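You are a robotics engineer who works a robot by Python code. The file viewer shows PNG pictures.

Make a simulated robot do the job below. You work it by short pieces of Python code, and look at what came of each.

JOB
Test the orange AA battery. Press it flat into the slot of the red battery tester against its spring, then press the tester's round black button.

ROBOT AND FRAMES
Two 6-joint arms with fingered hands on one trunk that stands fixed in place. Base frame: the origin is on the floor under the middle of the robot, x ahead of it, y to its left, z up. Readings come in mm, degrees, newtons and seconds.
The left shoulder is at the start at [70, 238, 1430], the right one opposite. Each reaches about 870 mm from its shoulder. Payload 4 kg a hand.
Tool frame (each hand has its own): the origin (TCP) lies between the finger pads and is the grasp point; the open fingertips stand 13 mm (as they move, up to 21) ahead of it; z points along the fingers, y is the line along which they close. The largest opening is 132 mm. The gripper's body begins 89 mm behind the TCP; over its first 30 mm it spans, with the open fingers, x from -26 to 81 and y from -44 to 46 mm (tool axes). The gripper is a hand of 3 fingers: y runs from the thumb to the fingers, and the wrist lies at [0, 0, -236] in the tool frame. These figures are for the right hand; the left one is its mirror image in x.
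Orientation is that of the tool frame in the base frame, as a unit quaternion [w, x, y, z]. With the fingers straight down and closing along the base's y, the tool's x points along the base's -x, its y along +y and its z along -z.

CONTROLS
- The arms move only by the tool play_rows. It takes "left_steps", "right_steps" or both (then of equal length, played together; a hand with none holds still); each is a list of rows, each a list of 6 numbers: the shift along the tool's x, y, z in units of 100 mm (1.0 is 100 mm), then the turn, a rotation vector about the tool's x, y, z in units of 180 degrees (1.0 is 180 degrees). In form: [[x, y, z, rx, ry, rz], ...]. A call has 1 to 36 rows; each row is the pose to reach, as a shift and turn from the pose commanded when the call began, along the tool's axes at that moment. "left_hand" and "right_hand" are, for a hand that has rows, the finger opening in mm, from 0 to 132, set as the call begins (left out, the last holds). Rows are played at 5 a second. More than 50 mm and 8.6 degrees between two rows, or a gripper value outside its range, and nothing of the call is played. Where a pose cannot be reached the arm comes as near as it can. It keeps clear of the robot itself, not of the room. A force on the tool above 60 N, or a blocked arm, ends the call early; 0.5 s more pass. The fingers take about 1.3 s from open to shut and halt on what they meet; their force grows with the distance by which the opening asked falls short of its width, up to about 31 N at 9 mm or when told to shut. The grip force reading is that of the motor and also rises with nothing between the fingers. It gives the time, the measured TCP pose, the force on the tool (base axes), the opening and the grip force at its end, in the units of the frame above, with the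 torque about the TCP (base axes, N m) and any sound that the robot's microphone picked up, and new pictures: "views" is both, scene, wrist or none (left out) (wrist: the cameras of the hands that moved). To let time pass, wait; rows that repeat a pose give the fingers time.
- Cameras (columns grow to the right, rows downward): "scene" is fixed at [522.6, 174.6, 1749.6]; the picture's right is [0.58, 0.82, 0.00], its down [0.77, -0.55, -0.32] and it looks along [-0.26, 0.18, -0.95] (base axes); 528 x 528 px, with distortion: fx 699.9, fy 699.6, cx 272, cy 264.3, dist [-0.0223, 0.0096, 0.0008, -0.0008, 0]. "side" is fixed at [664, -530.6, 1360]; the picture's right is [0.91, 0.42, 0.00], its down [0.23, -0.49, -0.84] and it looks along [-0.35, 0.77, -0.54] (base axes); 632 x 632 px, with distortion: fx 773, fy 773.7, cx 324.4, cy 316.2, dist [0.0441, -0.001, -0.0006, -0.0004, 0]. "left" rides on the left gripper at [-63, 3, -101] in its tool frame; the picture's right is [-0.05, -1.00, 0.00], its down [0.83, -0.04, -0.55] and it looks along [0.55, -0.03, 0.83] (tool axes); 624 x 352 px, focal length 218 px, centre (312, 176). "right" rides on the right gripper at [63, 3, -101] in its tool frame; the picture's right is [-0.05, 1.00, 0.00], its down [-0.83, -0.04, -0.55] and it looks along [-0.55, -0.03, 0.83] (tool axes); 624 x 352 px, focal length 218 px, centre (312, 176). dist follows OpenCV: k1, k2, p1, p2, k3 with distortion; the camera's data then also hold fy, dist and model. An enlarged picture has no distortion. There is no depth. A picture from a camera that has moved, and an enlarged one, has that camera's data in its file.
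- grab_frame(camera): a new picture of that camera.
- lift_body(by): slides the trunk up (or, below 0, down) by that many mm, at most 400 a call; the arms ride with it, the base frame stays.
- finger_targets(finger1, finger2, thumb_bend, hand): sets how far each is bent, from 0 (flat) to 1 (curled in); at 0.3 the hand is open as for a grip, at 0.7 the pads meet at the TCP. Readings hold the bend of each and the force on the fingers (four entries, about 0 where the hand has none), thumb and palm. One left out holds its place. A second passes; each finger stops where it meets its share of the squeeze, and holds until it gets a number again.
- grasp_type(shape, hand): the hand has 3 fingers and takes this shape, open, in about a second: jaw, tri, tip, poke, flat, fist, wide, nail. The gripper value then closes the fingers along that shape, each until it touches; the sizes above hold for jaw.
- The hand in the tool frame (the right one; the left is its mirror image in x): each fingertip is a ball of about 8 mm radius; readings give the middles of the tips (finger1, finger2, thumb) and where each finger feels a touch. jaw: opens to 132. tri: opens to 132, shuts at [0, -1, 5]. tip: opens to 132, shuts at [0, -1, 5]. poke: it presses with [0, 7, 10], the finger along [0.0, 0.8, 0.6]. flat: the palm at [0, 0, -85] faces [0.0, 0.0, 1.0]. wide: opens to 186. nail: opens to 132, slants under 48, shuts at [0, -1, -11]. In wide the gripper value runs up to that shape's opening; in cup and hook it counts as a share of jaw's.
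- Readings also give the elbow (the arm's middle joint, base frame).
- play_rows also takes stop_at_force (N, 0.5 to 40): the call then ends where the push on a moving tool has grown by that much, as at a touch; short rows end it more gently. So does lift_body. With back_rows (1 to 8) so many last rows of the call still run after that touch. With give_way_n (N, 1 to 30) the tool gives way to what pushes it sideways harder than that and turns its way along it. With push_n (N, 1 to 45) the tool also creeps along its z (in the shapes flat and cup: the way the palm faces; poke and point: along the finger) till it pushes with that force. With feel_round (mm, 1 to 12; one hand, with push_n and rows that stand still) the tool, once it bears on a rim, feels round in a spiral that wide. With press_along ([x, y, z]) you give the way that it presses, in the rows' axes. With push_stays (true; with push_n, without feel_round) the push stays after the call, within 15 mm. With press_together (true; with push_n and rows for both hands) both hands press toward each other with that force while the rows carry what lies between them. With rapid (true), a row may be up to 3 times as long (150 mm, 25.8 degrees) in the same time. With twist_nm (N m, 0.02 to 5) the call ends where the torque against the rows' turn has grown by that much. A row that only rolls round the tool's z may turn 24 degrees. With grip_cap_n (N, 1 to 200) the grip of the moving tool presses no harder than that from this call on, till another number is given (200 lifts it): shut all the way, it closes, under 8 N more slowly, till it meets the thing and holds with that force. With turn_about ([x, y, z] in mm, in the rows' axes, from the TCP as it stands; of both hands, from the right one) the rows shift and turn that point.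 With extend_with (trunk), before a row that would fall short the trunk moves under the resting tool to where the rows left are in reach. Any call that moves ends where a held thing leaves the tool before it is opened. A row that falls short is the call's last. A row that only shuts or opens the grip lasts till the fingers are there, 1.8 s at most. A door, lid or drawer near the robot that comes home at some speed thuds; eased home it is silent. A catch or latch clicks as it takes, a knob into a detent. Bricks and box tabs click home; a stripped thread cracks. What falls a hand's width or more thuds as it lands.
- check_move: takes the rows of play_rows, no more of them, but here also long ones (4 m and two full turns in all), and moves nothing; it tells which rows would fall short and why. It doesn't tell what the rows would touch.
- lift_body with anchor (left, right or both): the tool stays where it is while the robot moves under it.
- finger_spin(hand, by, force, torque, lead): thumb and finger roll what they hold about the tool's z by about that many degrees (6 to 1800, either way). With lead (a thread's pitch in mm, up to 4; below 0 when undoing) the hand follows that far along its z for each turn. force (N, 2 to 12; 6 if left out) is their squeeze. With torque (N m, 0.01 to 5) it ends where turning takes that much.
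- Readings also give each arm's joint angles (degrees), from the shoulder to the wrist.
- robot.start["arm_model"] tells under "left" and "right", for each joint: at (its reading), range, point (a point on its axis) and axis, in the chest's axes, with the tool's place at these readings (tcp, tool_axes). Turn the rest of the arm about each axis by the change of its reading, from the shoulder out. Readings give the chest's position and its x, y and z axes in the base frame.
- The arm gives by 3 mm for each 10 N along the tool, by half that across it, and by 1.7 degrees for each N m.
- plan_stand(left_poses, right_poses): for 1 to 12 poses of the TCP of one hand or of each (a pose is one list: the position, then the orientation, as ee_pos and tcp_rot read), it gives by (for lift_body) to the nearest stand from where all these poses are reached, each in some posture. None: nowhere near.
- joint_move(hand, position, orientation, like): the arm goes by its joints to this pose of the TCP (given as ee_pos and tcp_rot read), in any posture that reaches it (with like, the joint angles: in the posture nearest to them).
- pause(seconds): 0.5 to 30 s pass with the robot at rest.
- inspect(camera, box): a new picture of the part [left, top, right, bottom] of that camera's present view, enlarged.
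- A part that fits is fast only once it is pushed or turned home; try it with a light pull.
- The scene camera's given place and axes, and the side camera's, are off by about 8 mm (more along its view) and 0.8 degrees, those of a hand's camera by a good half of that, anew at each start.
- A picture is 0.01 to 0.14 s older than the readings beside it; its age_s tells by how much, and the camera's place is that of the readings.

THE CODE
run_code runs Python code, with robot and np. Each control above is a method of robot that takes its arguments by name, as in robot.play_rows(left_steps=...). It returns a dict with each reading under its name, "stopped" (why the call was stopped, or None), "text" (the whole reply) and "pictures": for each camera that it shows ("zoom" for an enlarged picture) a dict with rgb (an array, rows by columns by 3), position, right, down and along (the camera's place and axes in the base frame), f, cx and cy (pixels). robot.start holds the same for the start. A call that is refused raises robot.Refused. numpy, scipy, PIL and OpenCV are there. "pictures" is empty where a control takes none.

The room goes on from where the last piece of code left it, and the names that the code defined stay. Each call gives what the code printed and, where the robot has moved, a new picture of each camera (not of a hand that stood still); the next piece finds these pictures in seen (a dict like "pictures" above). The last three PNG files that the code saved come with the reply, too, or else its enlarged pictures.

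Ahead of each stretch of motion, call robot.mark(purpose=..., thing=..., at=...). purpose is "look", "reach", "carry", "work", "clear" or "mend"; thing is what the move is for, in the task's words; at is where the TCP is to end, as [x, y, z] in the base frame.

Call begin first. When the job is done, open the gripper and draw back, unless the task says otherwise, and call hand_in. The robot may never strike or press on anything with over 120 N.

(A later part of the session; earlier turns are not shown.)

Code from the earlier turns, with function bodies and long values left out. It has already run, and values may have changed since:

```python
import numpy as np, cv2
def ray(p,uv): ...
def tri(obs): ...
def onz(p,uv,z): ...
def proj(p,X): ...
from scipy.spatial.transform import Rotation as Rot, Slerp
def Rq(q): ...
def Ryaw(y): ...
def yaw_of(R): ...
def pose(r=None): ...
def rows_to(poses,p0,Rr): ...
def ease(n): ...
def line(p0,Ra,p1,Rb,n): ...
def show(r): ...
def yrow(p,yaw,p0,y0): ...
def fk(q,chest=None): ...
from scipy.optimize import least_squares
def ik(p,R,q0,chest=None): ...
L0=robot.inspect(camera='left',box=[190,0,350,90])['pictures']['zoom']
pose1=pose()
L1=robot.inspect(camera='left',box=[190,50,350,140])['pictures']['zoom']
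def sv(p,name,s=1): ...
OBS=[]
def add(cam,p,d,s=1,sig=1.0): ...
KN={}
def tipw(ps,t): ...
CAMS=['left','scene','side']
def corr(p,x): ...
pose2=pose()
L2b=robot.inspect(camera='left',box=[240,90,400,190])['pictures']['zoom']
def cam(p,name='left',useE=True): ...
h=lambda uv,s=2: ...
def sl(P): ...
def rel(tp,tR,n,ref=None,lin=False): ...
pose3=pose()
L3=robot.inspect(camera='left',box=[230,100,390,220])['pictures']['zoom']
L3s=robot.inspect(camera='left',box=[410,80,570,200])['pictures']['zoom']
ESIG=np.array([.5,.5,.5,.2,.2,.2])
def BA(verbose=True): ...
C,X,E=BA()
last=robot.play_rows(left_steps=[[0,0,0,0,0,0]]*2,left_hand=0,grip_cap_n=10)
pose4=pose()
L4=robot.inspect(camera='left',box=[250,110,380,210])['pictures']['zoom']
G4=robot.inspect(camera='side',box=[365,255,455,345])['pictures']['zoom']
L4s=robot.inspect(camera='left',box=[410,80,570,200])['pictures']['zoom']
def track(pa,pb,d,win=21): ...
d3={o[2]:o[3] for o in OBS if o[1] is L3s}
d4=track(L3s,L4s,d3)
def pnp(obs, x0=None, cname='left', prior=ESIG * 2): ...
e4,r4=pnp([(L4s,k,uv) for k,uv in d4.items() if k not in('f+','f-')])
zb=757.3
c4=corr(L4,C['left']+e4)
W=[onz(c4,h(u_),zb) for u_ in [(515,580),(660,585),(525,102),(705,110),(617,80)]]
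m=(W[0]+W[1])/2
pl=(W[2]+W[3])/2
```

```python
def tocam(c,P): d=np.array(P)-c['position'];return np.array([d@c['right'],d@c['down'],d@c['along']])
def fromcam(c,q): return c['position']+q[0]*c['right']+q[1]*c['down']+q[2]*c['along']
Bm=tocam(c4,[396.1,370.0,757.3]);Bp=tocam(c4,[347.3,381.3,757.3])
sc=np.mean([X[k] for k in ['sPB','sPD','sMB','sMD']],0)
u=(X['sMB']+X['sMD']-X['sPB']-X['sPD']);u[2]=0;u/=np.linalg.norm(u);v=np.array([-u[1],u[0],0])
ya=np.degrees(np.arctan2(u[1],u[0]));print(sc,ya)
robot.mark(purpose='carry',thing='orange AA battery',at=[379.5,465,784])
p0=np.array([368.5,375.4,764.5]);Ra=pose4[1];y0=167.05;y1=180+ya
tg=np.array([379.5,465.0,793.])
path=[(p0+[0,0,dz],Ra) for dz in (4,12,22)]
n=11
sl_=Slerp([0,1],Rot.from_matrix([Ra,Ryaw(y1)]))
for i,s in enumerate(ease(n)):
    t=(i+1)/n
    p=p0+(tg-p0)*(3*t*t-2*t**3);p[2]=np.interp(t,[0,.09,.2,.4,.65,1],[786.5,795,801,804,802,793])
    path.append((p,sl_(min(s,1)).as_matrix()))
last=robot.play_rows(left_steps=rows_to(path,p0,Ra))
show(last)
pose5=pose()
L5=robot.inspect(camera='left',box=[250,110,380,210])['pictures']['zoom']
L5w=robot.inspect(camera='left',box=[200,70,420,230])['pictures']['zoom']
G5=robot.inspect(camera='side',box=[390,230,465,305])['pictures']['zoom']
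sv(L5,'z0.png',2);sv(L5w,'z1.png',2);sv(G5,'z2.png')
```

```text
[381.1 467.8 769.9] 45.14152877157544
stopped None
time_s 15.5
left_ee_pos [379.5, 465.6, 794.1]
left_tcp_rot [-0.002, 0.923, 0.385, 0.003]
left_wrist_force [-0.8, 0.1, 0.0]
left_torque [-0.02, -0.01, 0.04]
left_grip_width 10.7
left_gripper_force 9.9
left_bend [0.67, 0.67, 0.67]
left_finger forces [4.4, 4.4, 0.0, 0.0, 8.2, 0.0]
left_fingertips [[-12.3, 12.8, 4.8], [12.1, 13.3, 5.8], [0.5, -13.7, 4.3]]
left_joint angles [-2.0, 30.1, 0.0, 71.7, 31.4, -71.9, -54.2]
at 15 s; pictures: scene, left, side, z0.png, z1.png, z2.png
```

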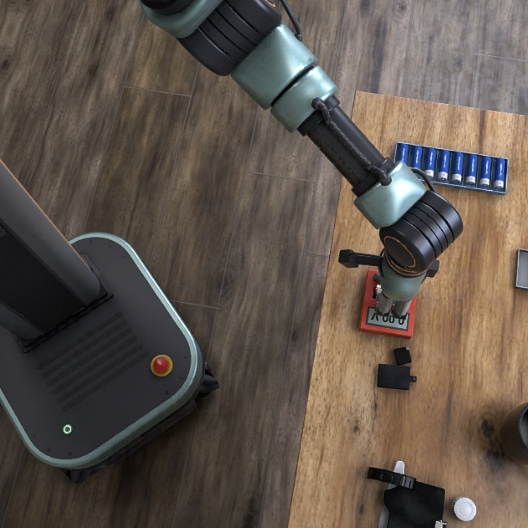

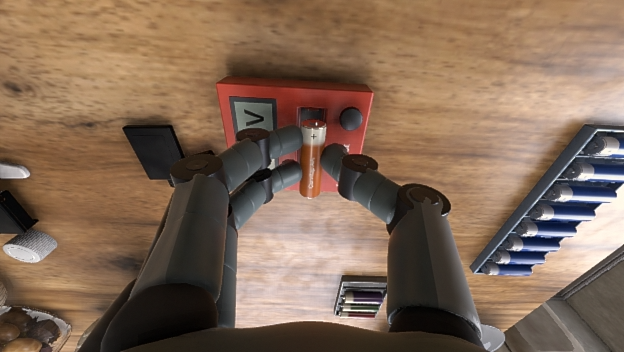

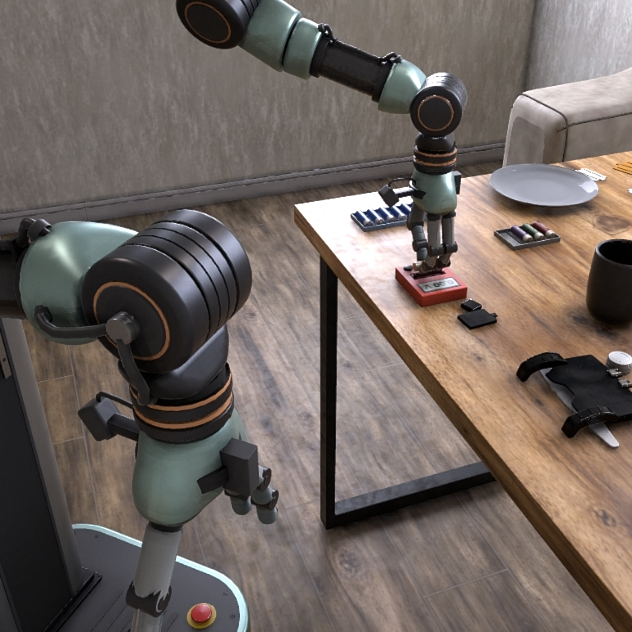

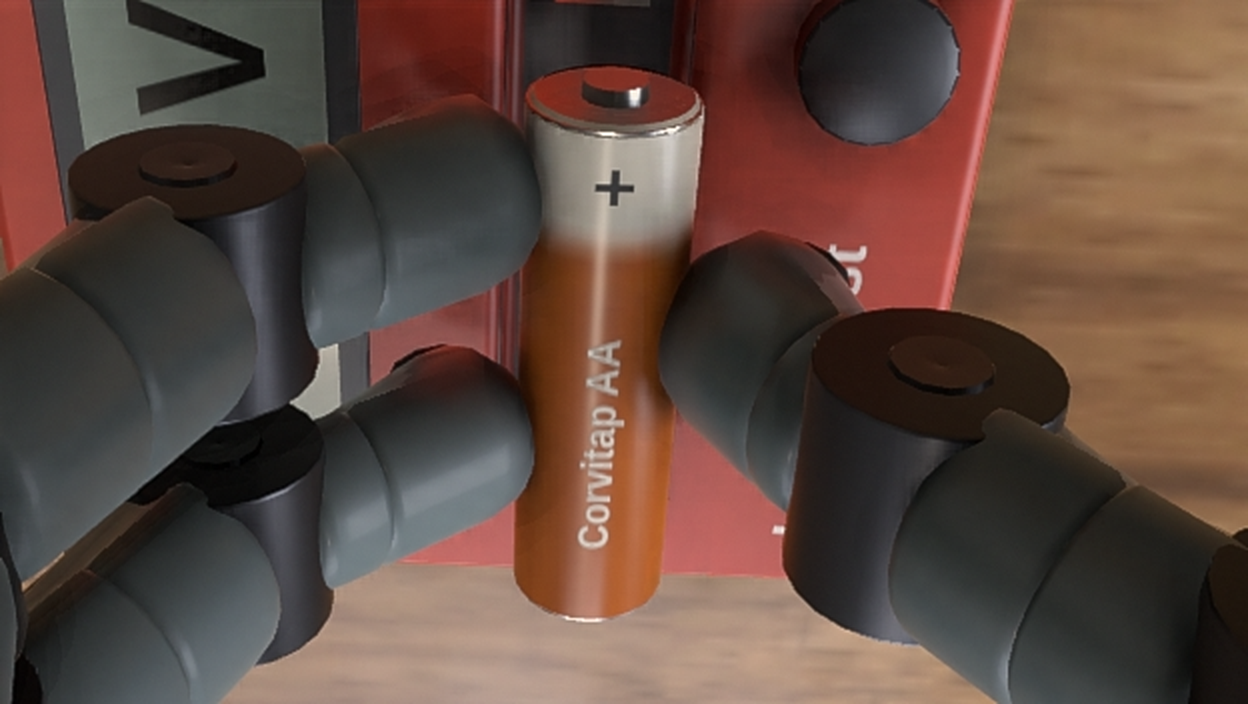

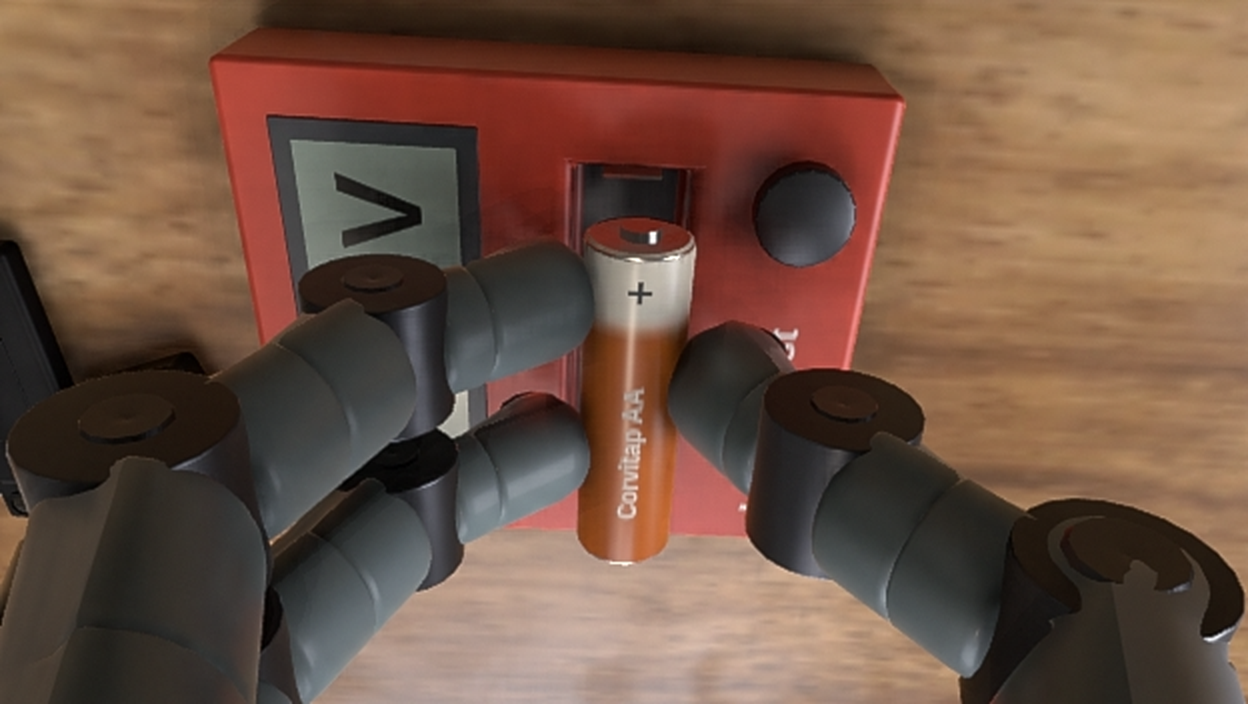

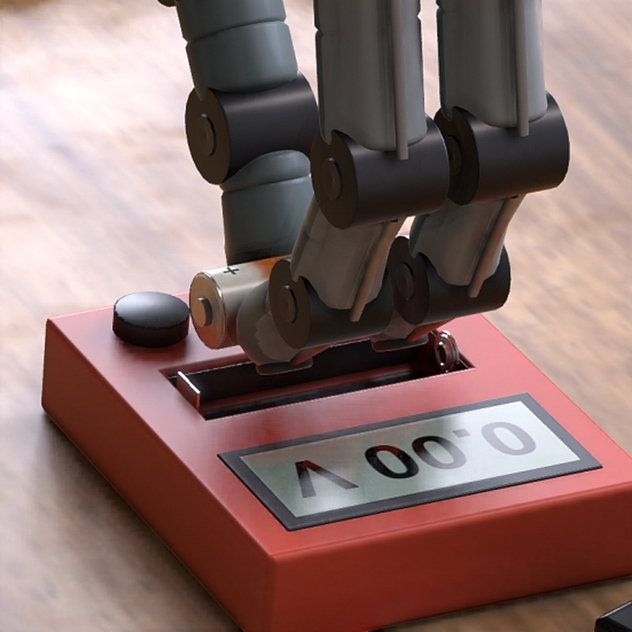

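```python
o5={'dD':(267,115),'dDi':(290,139),'dP':(477,127),'dPi':(457,148),'sPD':(565,158),'sPB':(706,167),'plD':(602,175),'plB':(662,178),'btn':(806,217),'A':(904,100),'D':(212,59),'Db':(260,29),'Ab':(873,65)}
add('left',L5w,o5,2)
add('side',G5,{'sPB':(158,369),'sMD':(476,368),'sPD':(208,420),'dP':(218,455),'dD':(289,531),'dM':(525,393),'dC':(602,467),'plB':(179,372),'plD':(199,392),'btn':(151,309),'spr':(441,353)},1,2)
C,X,E=BA(False)
sc=np.mean([X[k] for k in ['sPB','sPD','sMB','sMD']],0)
u=(X['sMB']+X['sMD']-X['sPB']-X['sPD']);u[2]=0;u/=np.linalg.norm(u);v=np.array([-u[1],u[0],0])
print(sc,np.degrees(np.arctan2(u[1],u[0])),{k:np.round(e,2).tolist() for k,e in E.items()})
e4,r4=pnp([(L4s,k,uv) for k,uv in d4.items() if k not in('f+','f-')]);c4=corr(L4,C['left']+e4)
zb=X['bat+'][2]-7.1;print('zb',zb)
W=[onz(c4,h(u_),zb) for u_ in [(515,580),(660,585),(525,102),(705,110),(617,80)]]
Bm=tocam(c4,(W[0]+W[1])/2);Bp=tocam(c4,W[4])
c5=cam(L5w)
print('minus',sl(fromcam(c5,Bm)),'nub',sl(fromcam(c5,Bp)))
T,rr=tri([(cam(L5),h((616,78))),(cam(G5,'side'),(201,312))]);print('nub tri',sl(T),rr)
T,rr=tri([(cam(L5),h((614,188))),(cam(G5,'side'),(232,271))]);print('+ tri',sl(T),rr)
print('side pred nub',proj(cam(G5,'side'),fromcam(c5,Bp)))
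for k in ['plB','plD','spr','sPB','sMB','btn']: print(k,sl(X[k]))
```

```text
[381.3 467.7 769.9] 45.04067040017682 {(np.float64(304.8), np.float64(387.1), np.float64(864.7)): [0.08, 0.59, -0.23, -0.07, -0.08, 0.04], (np.float64(307.5), np.float64(386.1), np.float64(913.6)): [-0.45, -0.41, 0.45, -0.01, -0.08, -0.16], (np.float64(337.0), np.float64(417.3), np.float64(893.2)): [0.42, 0.05, -0.3, -0.07, 0.11, 0.06], (np.float64(385.5), np.float64(328.0), np.float64(981.9)): [-0.18, -0.21, 0.21, 0.01, 0.05, -0.05], (np.float64(402.7), np.float64(392.8), np.float64(1083.3)): [0.15, 0.12, -0.25, -0.01, -0.0, 0.1]}
zb 757.6516059662474
minus [25.4  1.1 17.6] nub [-24.6   0.9  17.4]
nub tri [-24.2   0.8  16.1] [0.1, 0.1]
+ tri [-18.4   1.   23.3] [0.1, 0.1]
side pred nub [198.9 306.3]
plB [-26.    3.8   2.6]
plD [-26.1  -4.3   2.9]
spr [25.3 -0.2 -2.1]
sPB [-27.2   9.8   0.1]
sMB [27.3  9.7 -0.1]
btn [-22.1  23.9   4.3]
at 15 s; pictures: none, as the robot has not moved
```

```python
rows=[[-0.004,0.007,0.03,0,0,0],[-0.005,0.0095,0.06,0,0,0],[-0.005,0.0095,0.078,0,0,0],[-0.005,0.0095,0.088,0,0,0]]
last=robot.play_rows(left_steps=rows,stop_at_force=3.5)
show(last)
pose6=pose()
L6=robot.inspect(camera='left',box=[250,110,380,210])['pictures']['zoom']
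L6w=robot.inspect(camera='left',box=[200,70,420,230])['pictures']['zoom']
G6=robot.inspect(camera='side',box=[390,230,465,305])['pictures']['zoom']
sv(L6,'z0.png',2);sv(L6w,'z1.png',2);sv(G6,'z2.png')
```

```text
stopped None
time_s 16.6
left_ee_pos [378.2, 464.7, 783.9]
left_tcp_rot [-0.002, 0.923, 0.385, 0.003]
left_wrist_force [-0.5, -0.6, 0.2]
left_torque [0.0, 0.02, 0.03]
left_grip_width 10.7
left_gripper_force 9.6
left_bend [0.67, 0.67, 0.67]
left_finger forces [4.4, 4.5, 0.0, 0.0, 8.3, 0.1]
left_fingertips [[-12.3, 12.8, 4.8], [12.1, 13.3, 5.8], [0.5, -13.7, 4.3]]
left_joint angles [-1.2, 29.2, 0.0, 69.4, 30.7, -70.6, -55.2]
at 17 s; pictures: scene, left, side, z0.png, z1.png, z2.png
```

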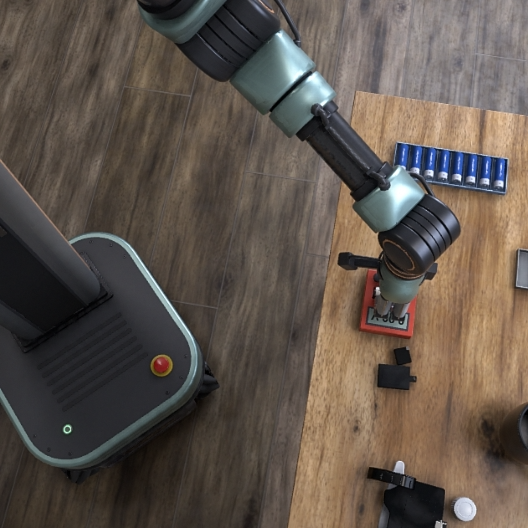

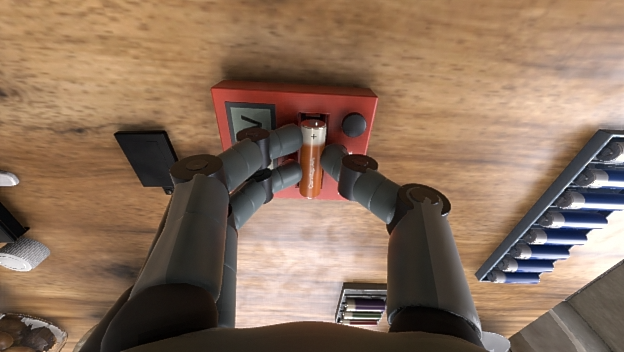

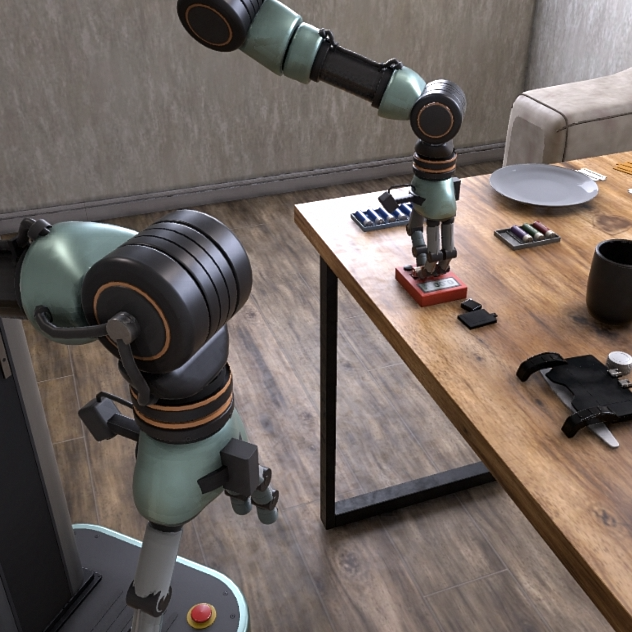

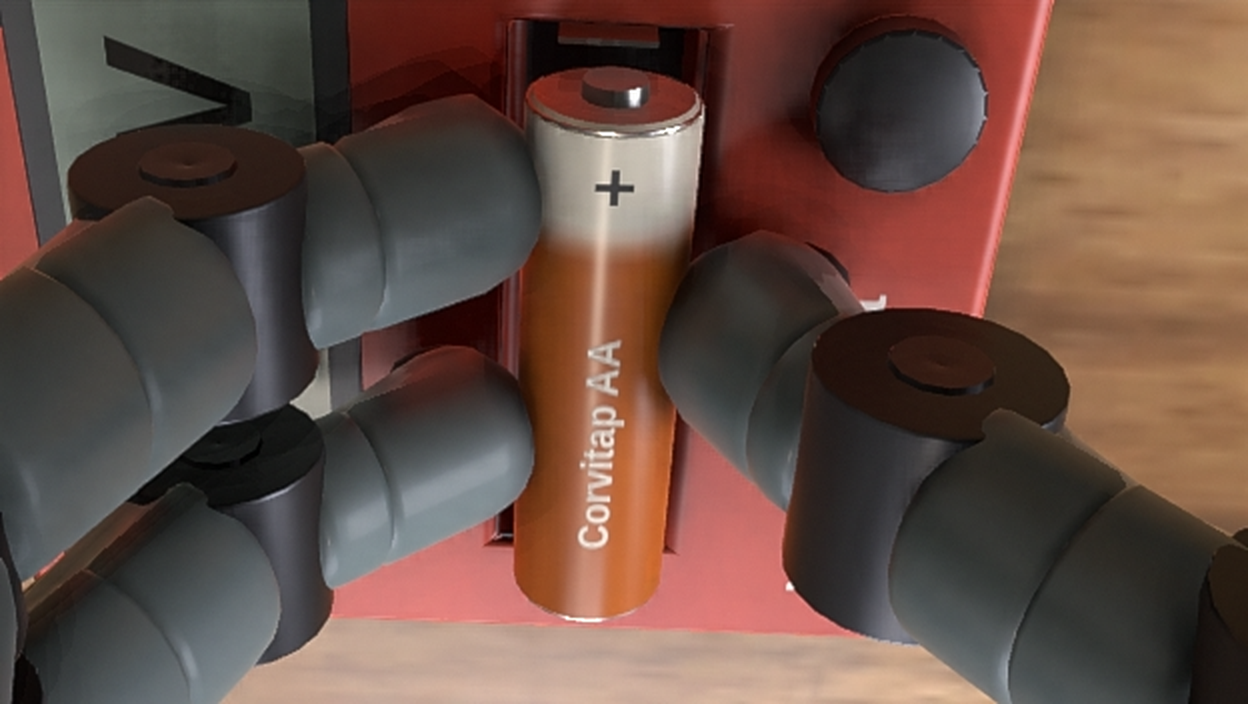

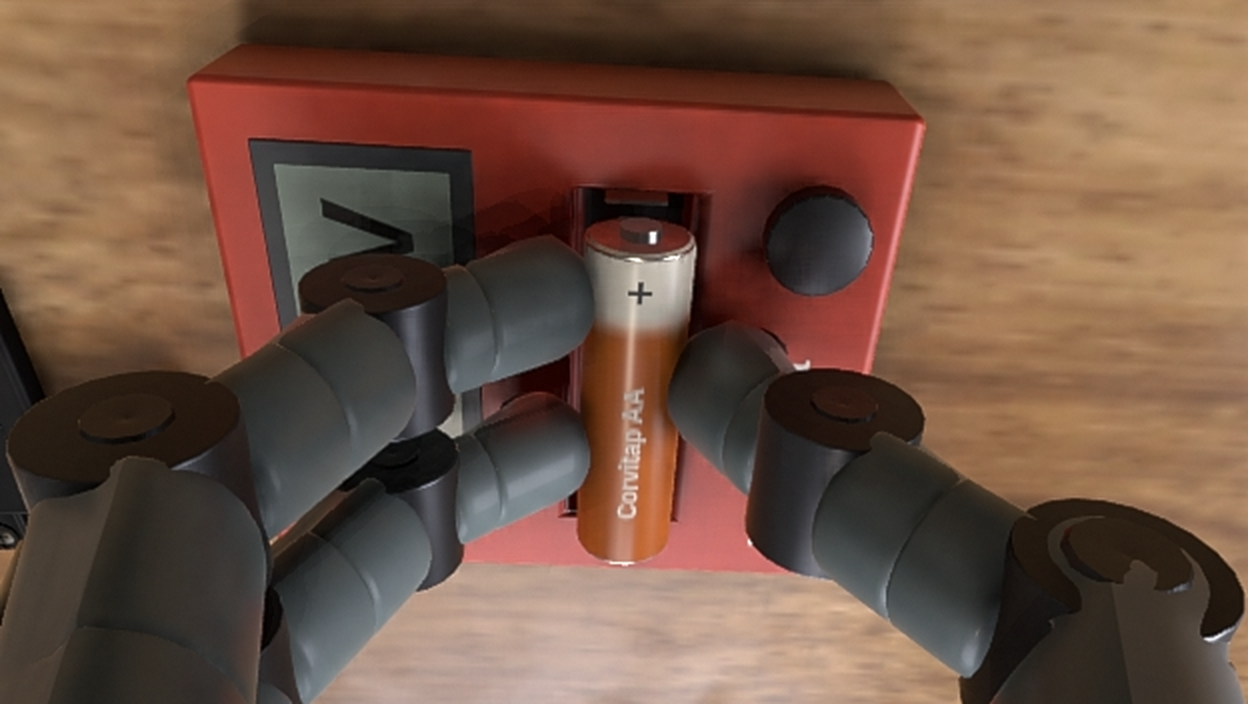

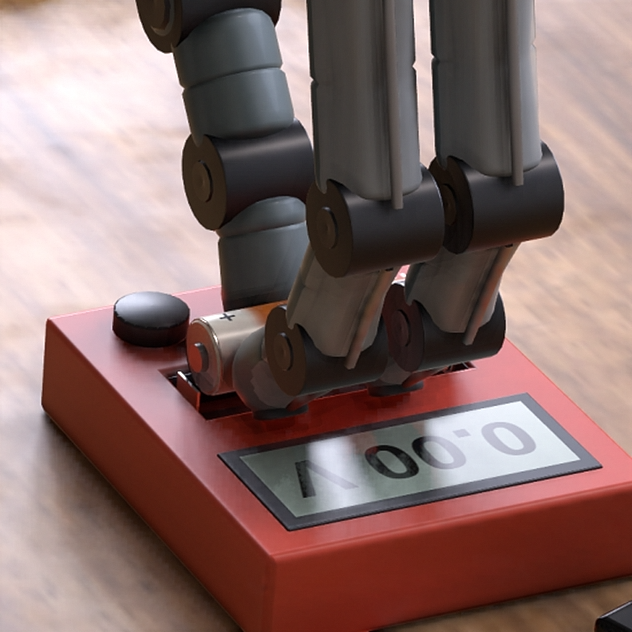

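```python
o6={'dD':(248,139),'dDi':(274,164),'dP':(471,150),'dPi':(450,172),'sPD':(565,184),'sPB':(716,193),'plD':(606,201),'plB':(667,204),'btn':(819,245),'A':(924,122),'D':(190,80),'Db':(242,44),'Ab':(887,81),'sMD':(559,516),'sMB':(679,521)}
o6b={'sPD':(495,16),'sPB':(736,26),'sMD':(483,545),'sMB':(678,554),'plD':(559,41),'plB':(658,45),'btn':(902,111)}
e6,r6=pnp([(L6w,k,h(q)) for k,q in o6.items()]+[(L6,k,h(q)) for k,q in o6b.items()]);print(np.round(e6,2).tolist(),r6)
c6=corr(L6,C['left']+e6)
print('minus',sl(fromcam(c6,Bm)),'nub',sl(fromcam(c6,Bp)))
T,rr=tri([(c6,h((616,78))),(cam(G6,'side'),(196,358))]);print('nub tri',sl(T),rr)
T,rr=tri([(c6,h((614,188))),(cam(G6,'side'),(227,317))]);print('+ tri',sl(T),rr)
G6z=robot.inspect(camera='side',box=[405,255,455,290])['pictures']['zoom']
sv(G6z,'z0.png',2)
```

```text
[0.07, 0.68, -1.45, 0.2, 0.3, 0.11] 0.9622556048763613
minus [25.   0.6  8.1] nub [-25.    0.3   8.2]
nub tri [-24.8   0.3   7.1] [0.0, 0.0]
+ tri [-18.9   0.4  14.3] [0.1, 0.1]
at 17 s; pictures: z0.png
```

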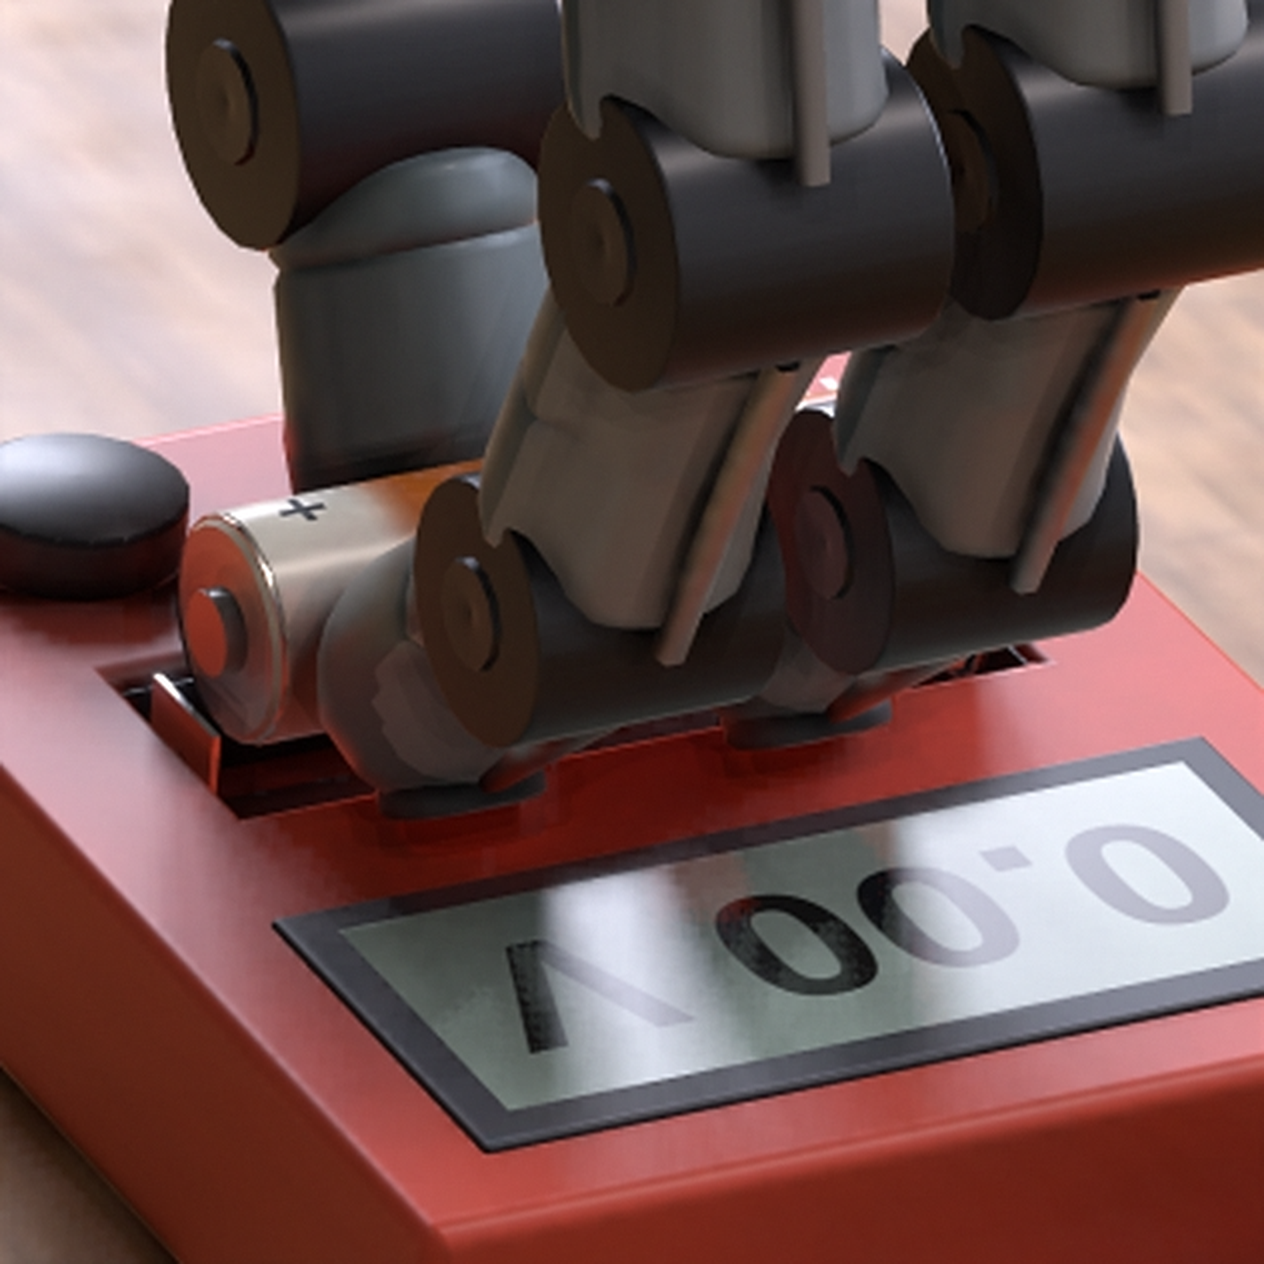

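```python
last=robot.play_rows(left_steps=[[0,0.003,0,0,0,0]]*2,left_hand=19)
show(last);print([l for l in last['text'].split('\n') if 'sound' in l or 'heard' in l or 'touch' in l])
pose7=pose()
L7=robot.inspect(camera='left',box=[250,100,380,210])['pictures']['zoom']
G7z=robot.inspect(camera='side',box=[405,255,455,290])['pictures']['zoom']
sv(L7,'z0.png',2);sv(G7z,'z1.png',2)
```

```text
stopped None
time_s 17.8
left_ee_pos [378.6, 464.5, 784.0]
left_tcp_rot [-0.002, 0.923, 0.385, 0.003]
left_wrist_force [0.3, 0.3, 0.5]
left_torque [0.01, -0.03, 0.0]
left_grip_width 16.9
left_gripper_force 0.0
left_bend [0.65, 0.65, 0.65]
left_finger forces [0.2, 0.1, 0.0, 0.0, 0.3, 0.0]
left_fingertips [[-12.2, 15.9, 4.6], [11.7, 15.6, 4.9], [-0.2, -18.1, 3.6]]
left_joint angles [-1.1, 29.2, 0.0, 69.4, 30.7, -70.6, -55.2]
['left_touch: [-, -, [-4.9, -19.9, 14.6]]']
at 18 s; pictures: scene, left, side, z0.png, z1.png
```

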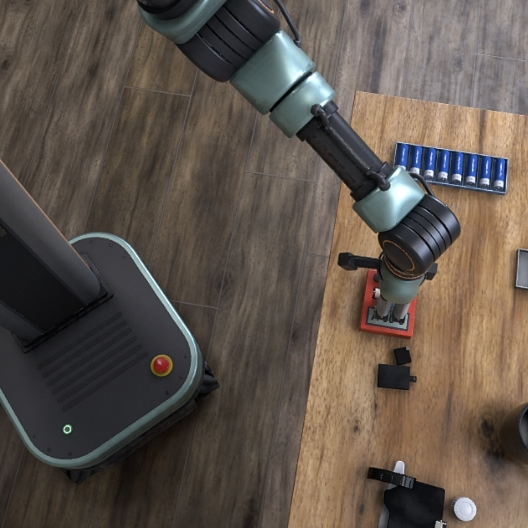

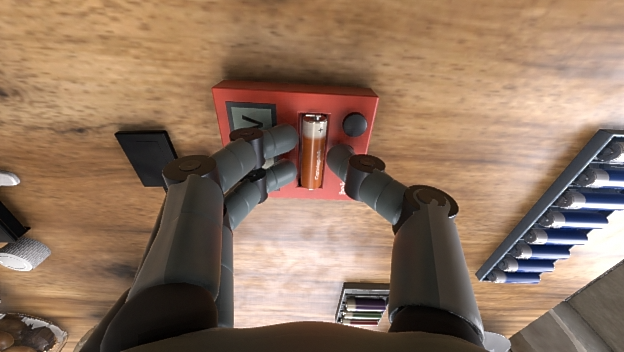

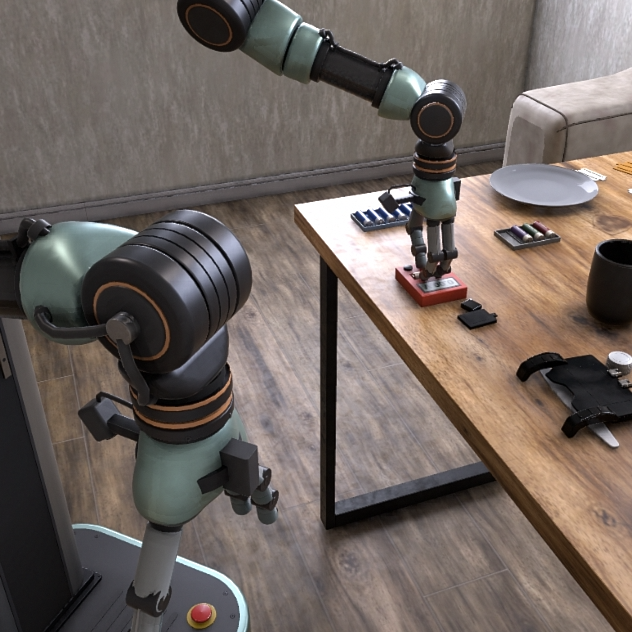

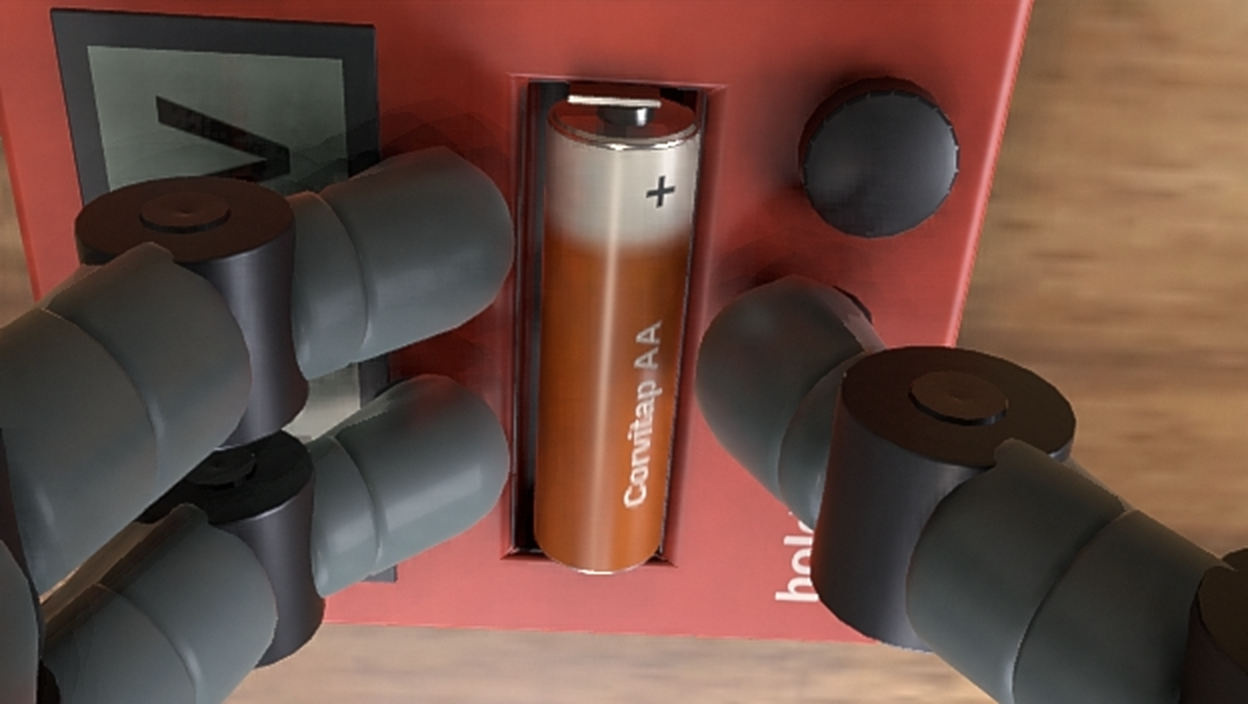

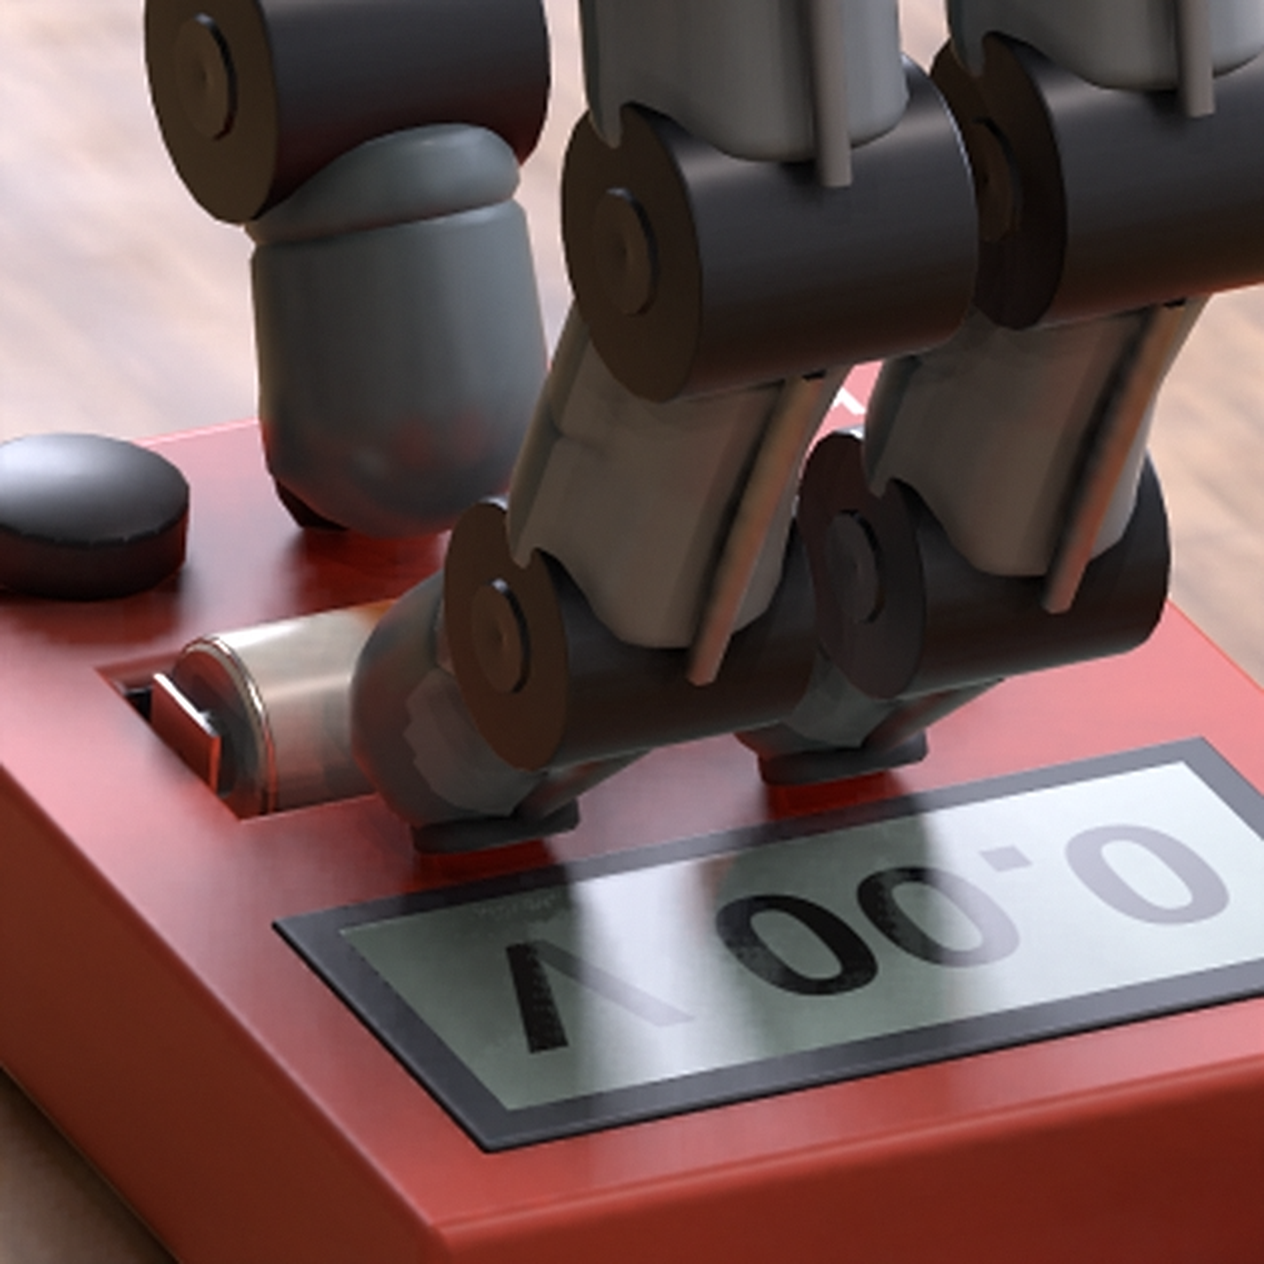

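```python
o7={'sPD':(508,73),'sPB':(728,86),'sMD':(498,558),'sMB':(678,566),'plD':(569,99),'plB':(660,104),'btn':(880,162),'dD':(51,9),'dDi':(87,45),'dP':(376,25),'dPi':(343,58)}
e7,r7=pnp([(L7,k,h(q)) for k,q in o7.items()]);print(np.round(e7,2).tolist(),r7)
c7=corr(L7,C['left']+e7)
def on_along(c,uv,a):
    o,d=ray(c,uv);t=(a-(o-sc)@u)/(d@u);return sl(o+t*d)
print('ref held: plus rim top',on_along(c6,h((612,137)),-23.2),'minus rim top',on_along(c6,h((592,622)),25.0))
print('now: plus rim top',on_along(c7,h((622,151)),-23.6),'minus rim top',on_along(c7,h((598,574)),24.8))
print('side ref',on_along(cam(G6z,'side'),h((213,513)),-23.2),'now',on_along(cam(G7z,'side'),h((203,639)),-23.6))
T,rr=tri([(c7,h((628,120))),(cam(G7z,'side'),h((207,714)))]);print('nub top',sl(T),rr)
print(last['text'])
```

```text
[0.3, 0.78, -1.24, 0.25, 0.21, 0.13] 0.6813472112391732
ref held: plus rim top [-23.2  -0.   15.1] minus rim top [25.   1.  13.9]
now: plus rim top [-23.6   0.5   8.1] minus rim top [24.8  0.9  5.1]
side ref [-23.2   3.8  13.1] now [-23.6   3.2   4.9]
nub top [-23.9   1.1   0.9] [0.1, 0.1]
time_s: 17.8
left_ee_pos: [378.6, 464.5, 784.0]
left_tcp_rot: [-0.002, 0.923, 0.385, 0.003]
left_wrist_force: [0.3, 0.3, 0.5]
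left_torque: [0.01, -0.03, 0.0]
left_grip_width: 16.9
left_gripper_force: 0.0
left_shape: jaw
left_bend: [0.65, 0.65, 0.65]
left_finger forces: [0.2, 0.1, 0.0, 0.0, 0.3, 0.0]
left_fingertips: [[-12.2, 15.9, 4.6], [11.7, 15.6, 4.9], [-0.2, -18.1, 3.6]]
left_touch: [-, -, [-4.9, -19.9, 14.6]]
left_joint angles: [-1.1, 29.2, 0.0, 69.4, 30.7, -70.6, -55.2]
left_elbow: [91.5, 395.0, 1149.9]
right_ee_pos: [434.0, -237.9, 903.1]
right_tcp_rot: [-0.001, 0.0, 1.0, 0.0]
right_wrist_force: [-0.6, -0.5, -0.6]
right_torque: [0.01, -0.01, -0.02]
right_grip_width: 131.9
right_gripper_force: 0.1
right_shape: jaw
right_bend: [0.3, 0.3, 0.3]
right_finger forces: [0.1, 0.0, 0.0, 0.0, 0.0, 0.1]
right_fingertips: [[11.7, 73.6, 4.6], [-12.0, 73.4, 4.7], [0.2, -74.4, 4.2]]
right_joint angles: [2.9, 0.0, 0.0, 97.8, 0.1, -100.6, -90.0]
right_elbow: [117.2, -238.7, 1111.7]
left joints allow a turn about the tool's z of: [110.0, -220.0]
trunk travel left (down, up): [-875.0, 65.0]
chest position: [2.1, 0.3, 1428.0]
chest axes: [[1.0, 0.0, -0.0017], [0.0, 1.0, -0.0007], [0.0017, 0.0007, 1.0]]
at 18 s; pictures: none, as the robot has not moved
```

```python
robot.mark(purpose='work',thing='orange AA battery: press flat into the slot against the spring',at=[368.3,479.8,788])
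rows=[[0,0,-0.05,0,0,0],[0.01,-0.04,-0.095,0,0,0],[0.025,-0.10,-0.11,0,0,0],[0.035,-0.16,-0.105,0,0,0],[0.035,-0.18,-0.08,0,0,0]]
rows+=[[0.035,-0.18,z,0,0,0] for z in (-0.06,-0.045,-0.03,-0.015,0,0.015,0.03,0.045)]
last=robot.play_rows(left_steps=rows,stop_at_force=14)
print(last['text'].split('right_ee_pos')[0]);print(last['text'].split('chest axes')[1])
pose8=pose()
L8=robot.inspect(camera='left',box=[210,100,380,210])['pictures']['zoom']
G8z=robot.inspect(camera='side',box=[405,255,455,290])['pictures']['zoom']
sv(L8,'z0.png',2);sv(G8z,'z1.png',2)
```

```text
time_s: 21.1
left_ee_pos: [370.8, 478.9, 789.9]
left_tcp_rot: [0.003, 0.925, 0.381, 0.005]
left_wrist_force: [0.3, -0.6, 4.7]
left_torque: [-0.1, -0.06, 0.0]
left_grip_width: 19.8
left_gripper_force: 0.0
left_shape: jaw
left_bend: [0.63, 0.62, 0.64]
left_finger forces: [3.9, 0.8, 0.0, 0.0, 0.0, 0.1]
left_fingertips: [[-11.3, 20.2, 6.4], [11.9, 19.2, 6.9], [0.3, -19.1, 4.2]]
left_touch: [[-14.2, 18.5, 14.7], [8.9, 20.3, 15.6], -]
left_joint angles: [-2.8, 31.9, 0.0, 70.1, 34.4, -69.7, -56.2]
left_elbow: [86.6, 410.0, 1157.1]

: [[1.0, -0.0001, -0.0013], [0.0001, 1.0, -0.0001], [0.0013, 0.0001, 1.0]]
stopped in row 13 (left hand): the force on the tool changed by as much as was asked; the commanded pose now lies on the row's line, as far along as the tool got
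at 22 s; pictures: scene, left, side, z0.png, z1.png
```

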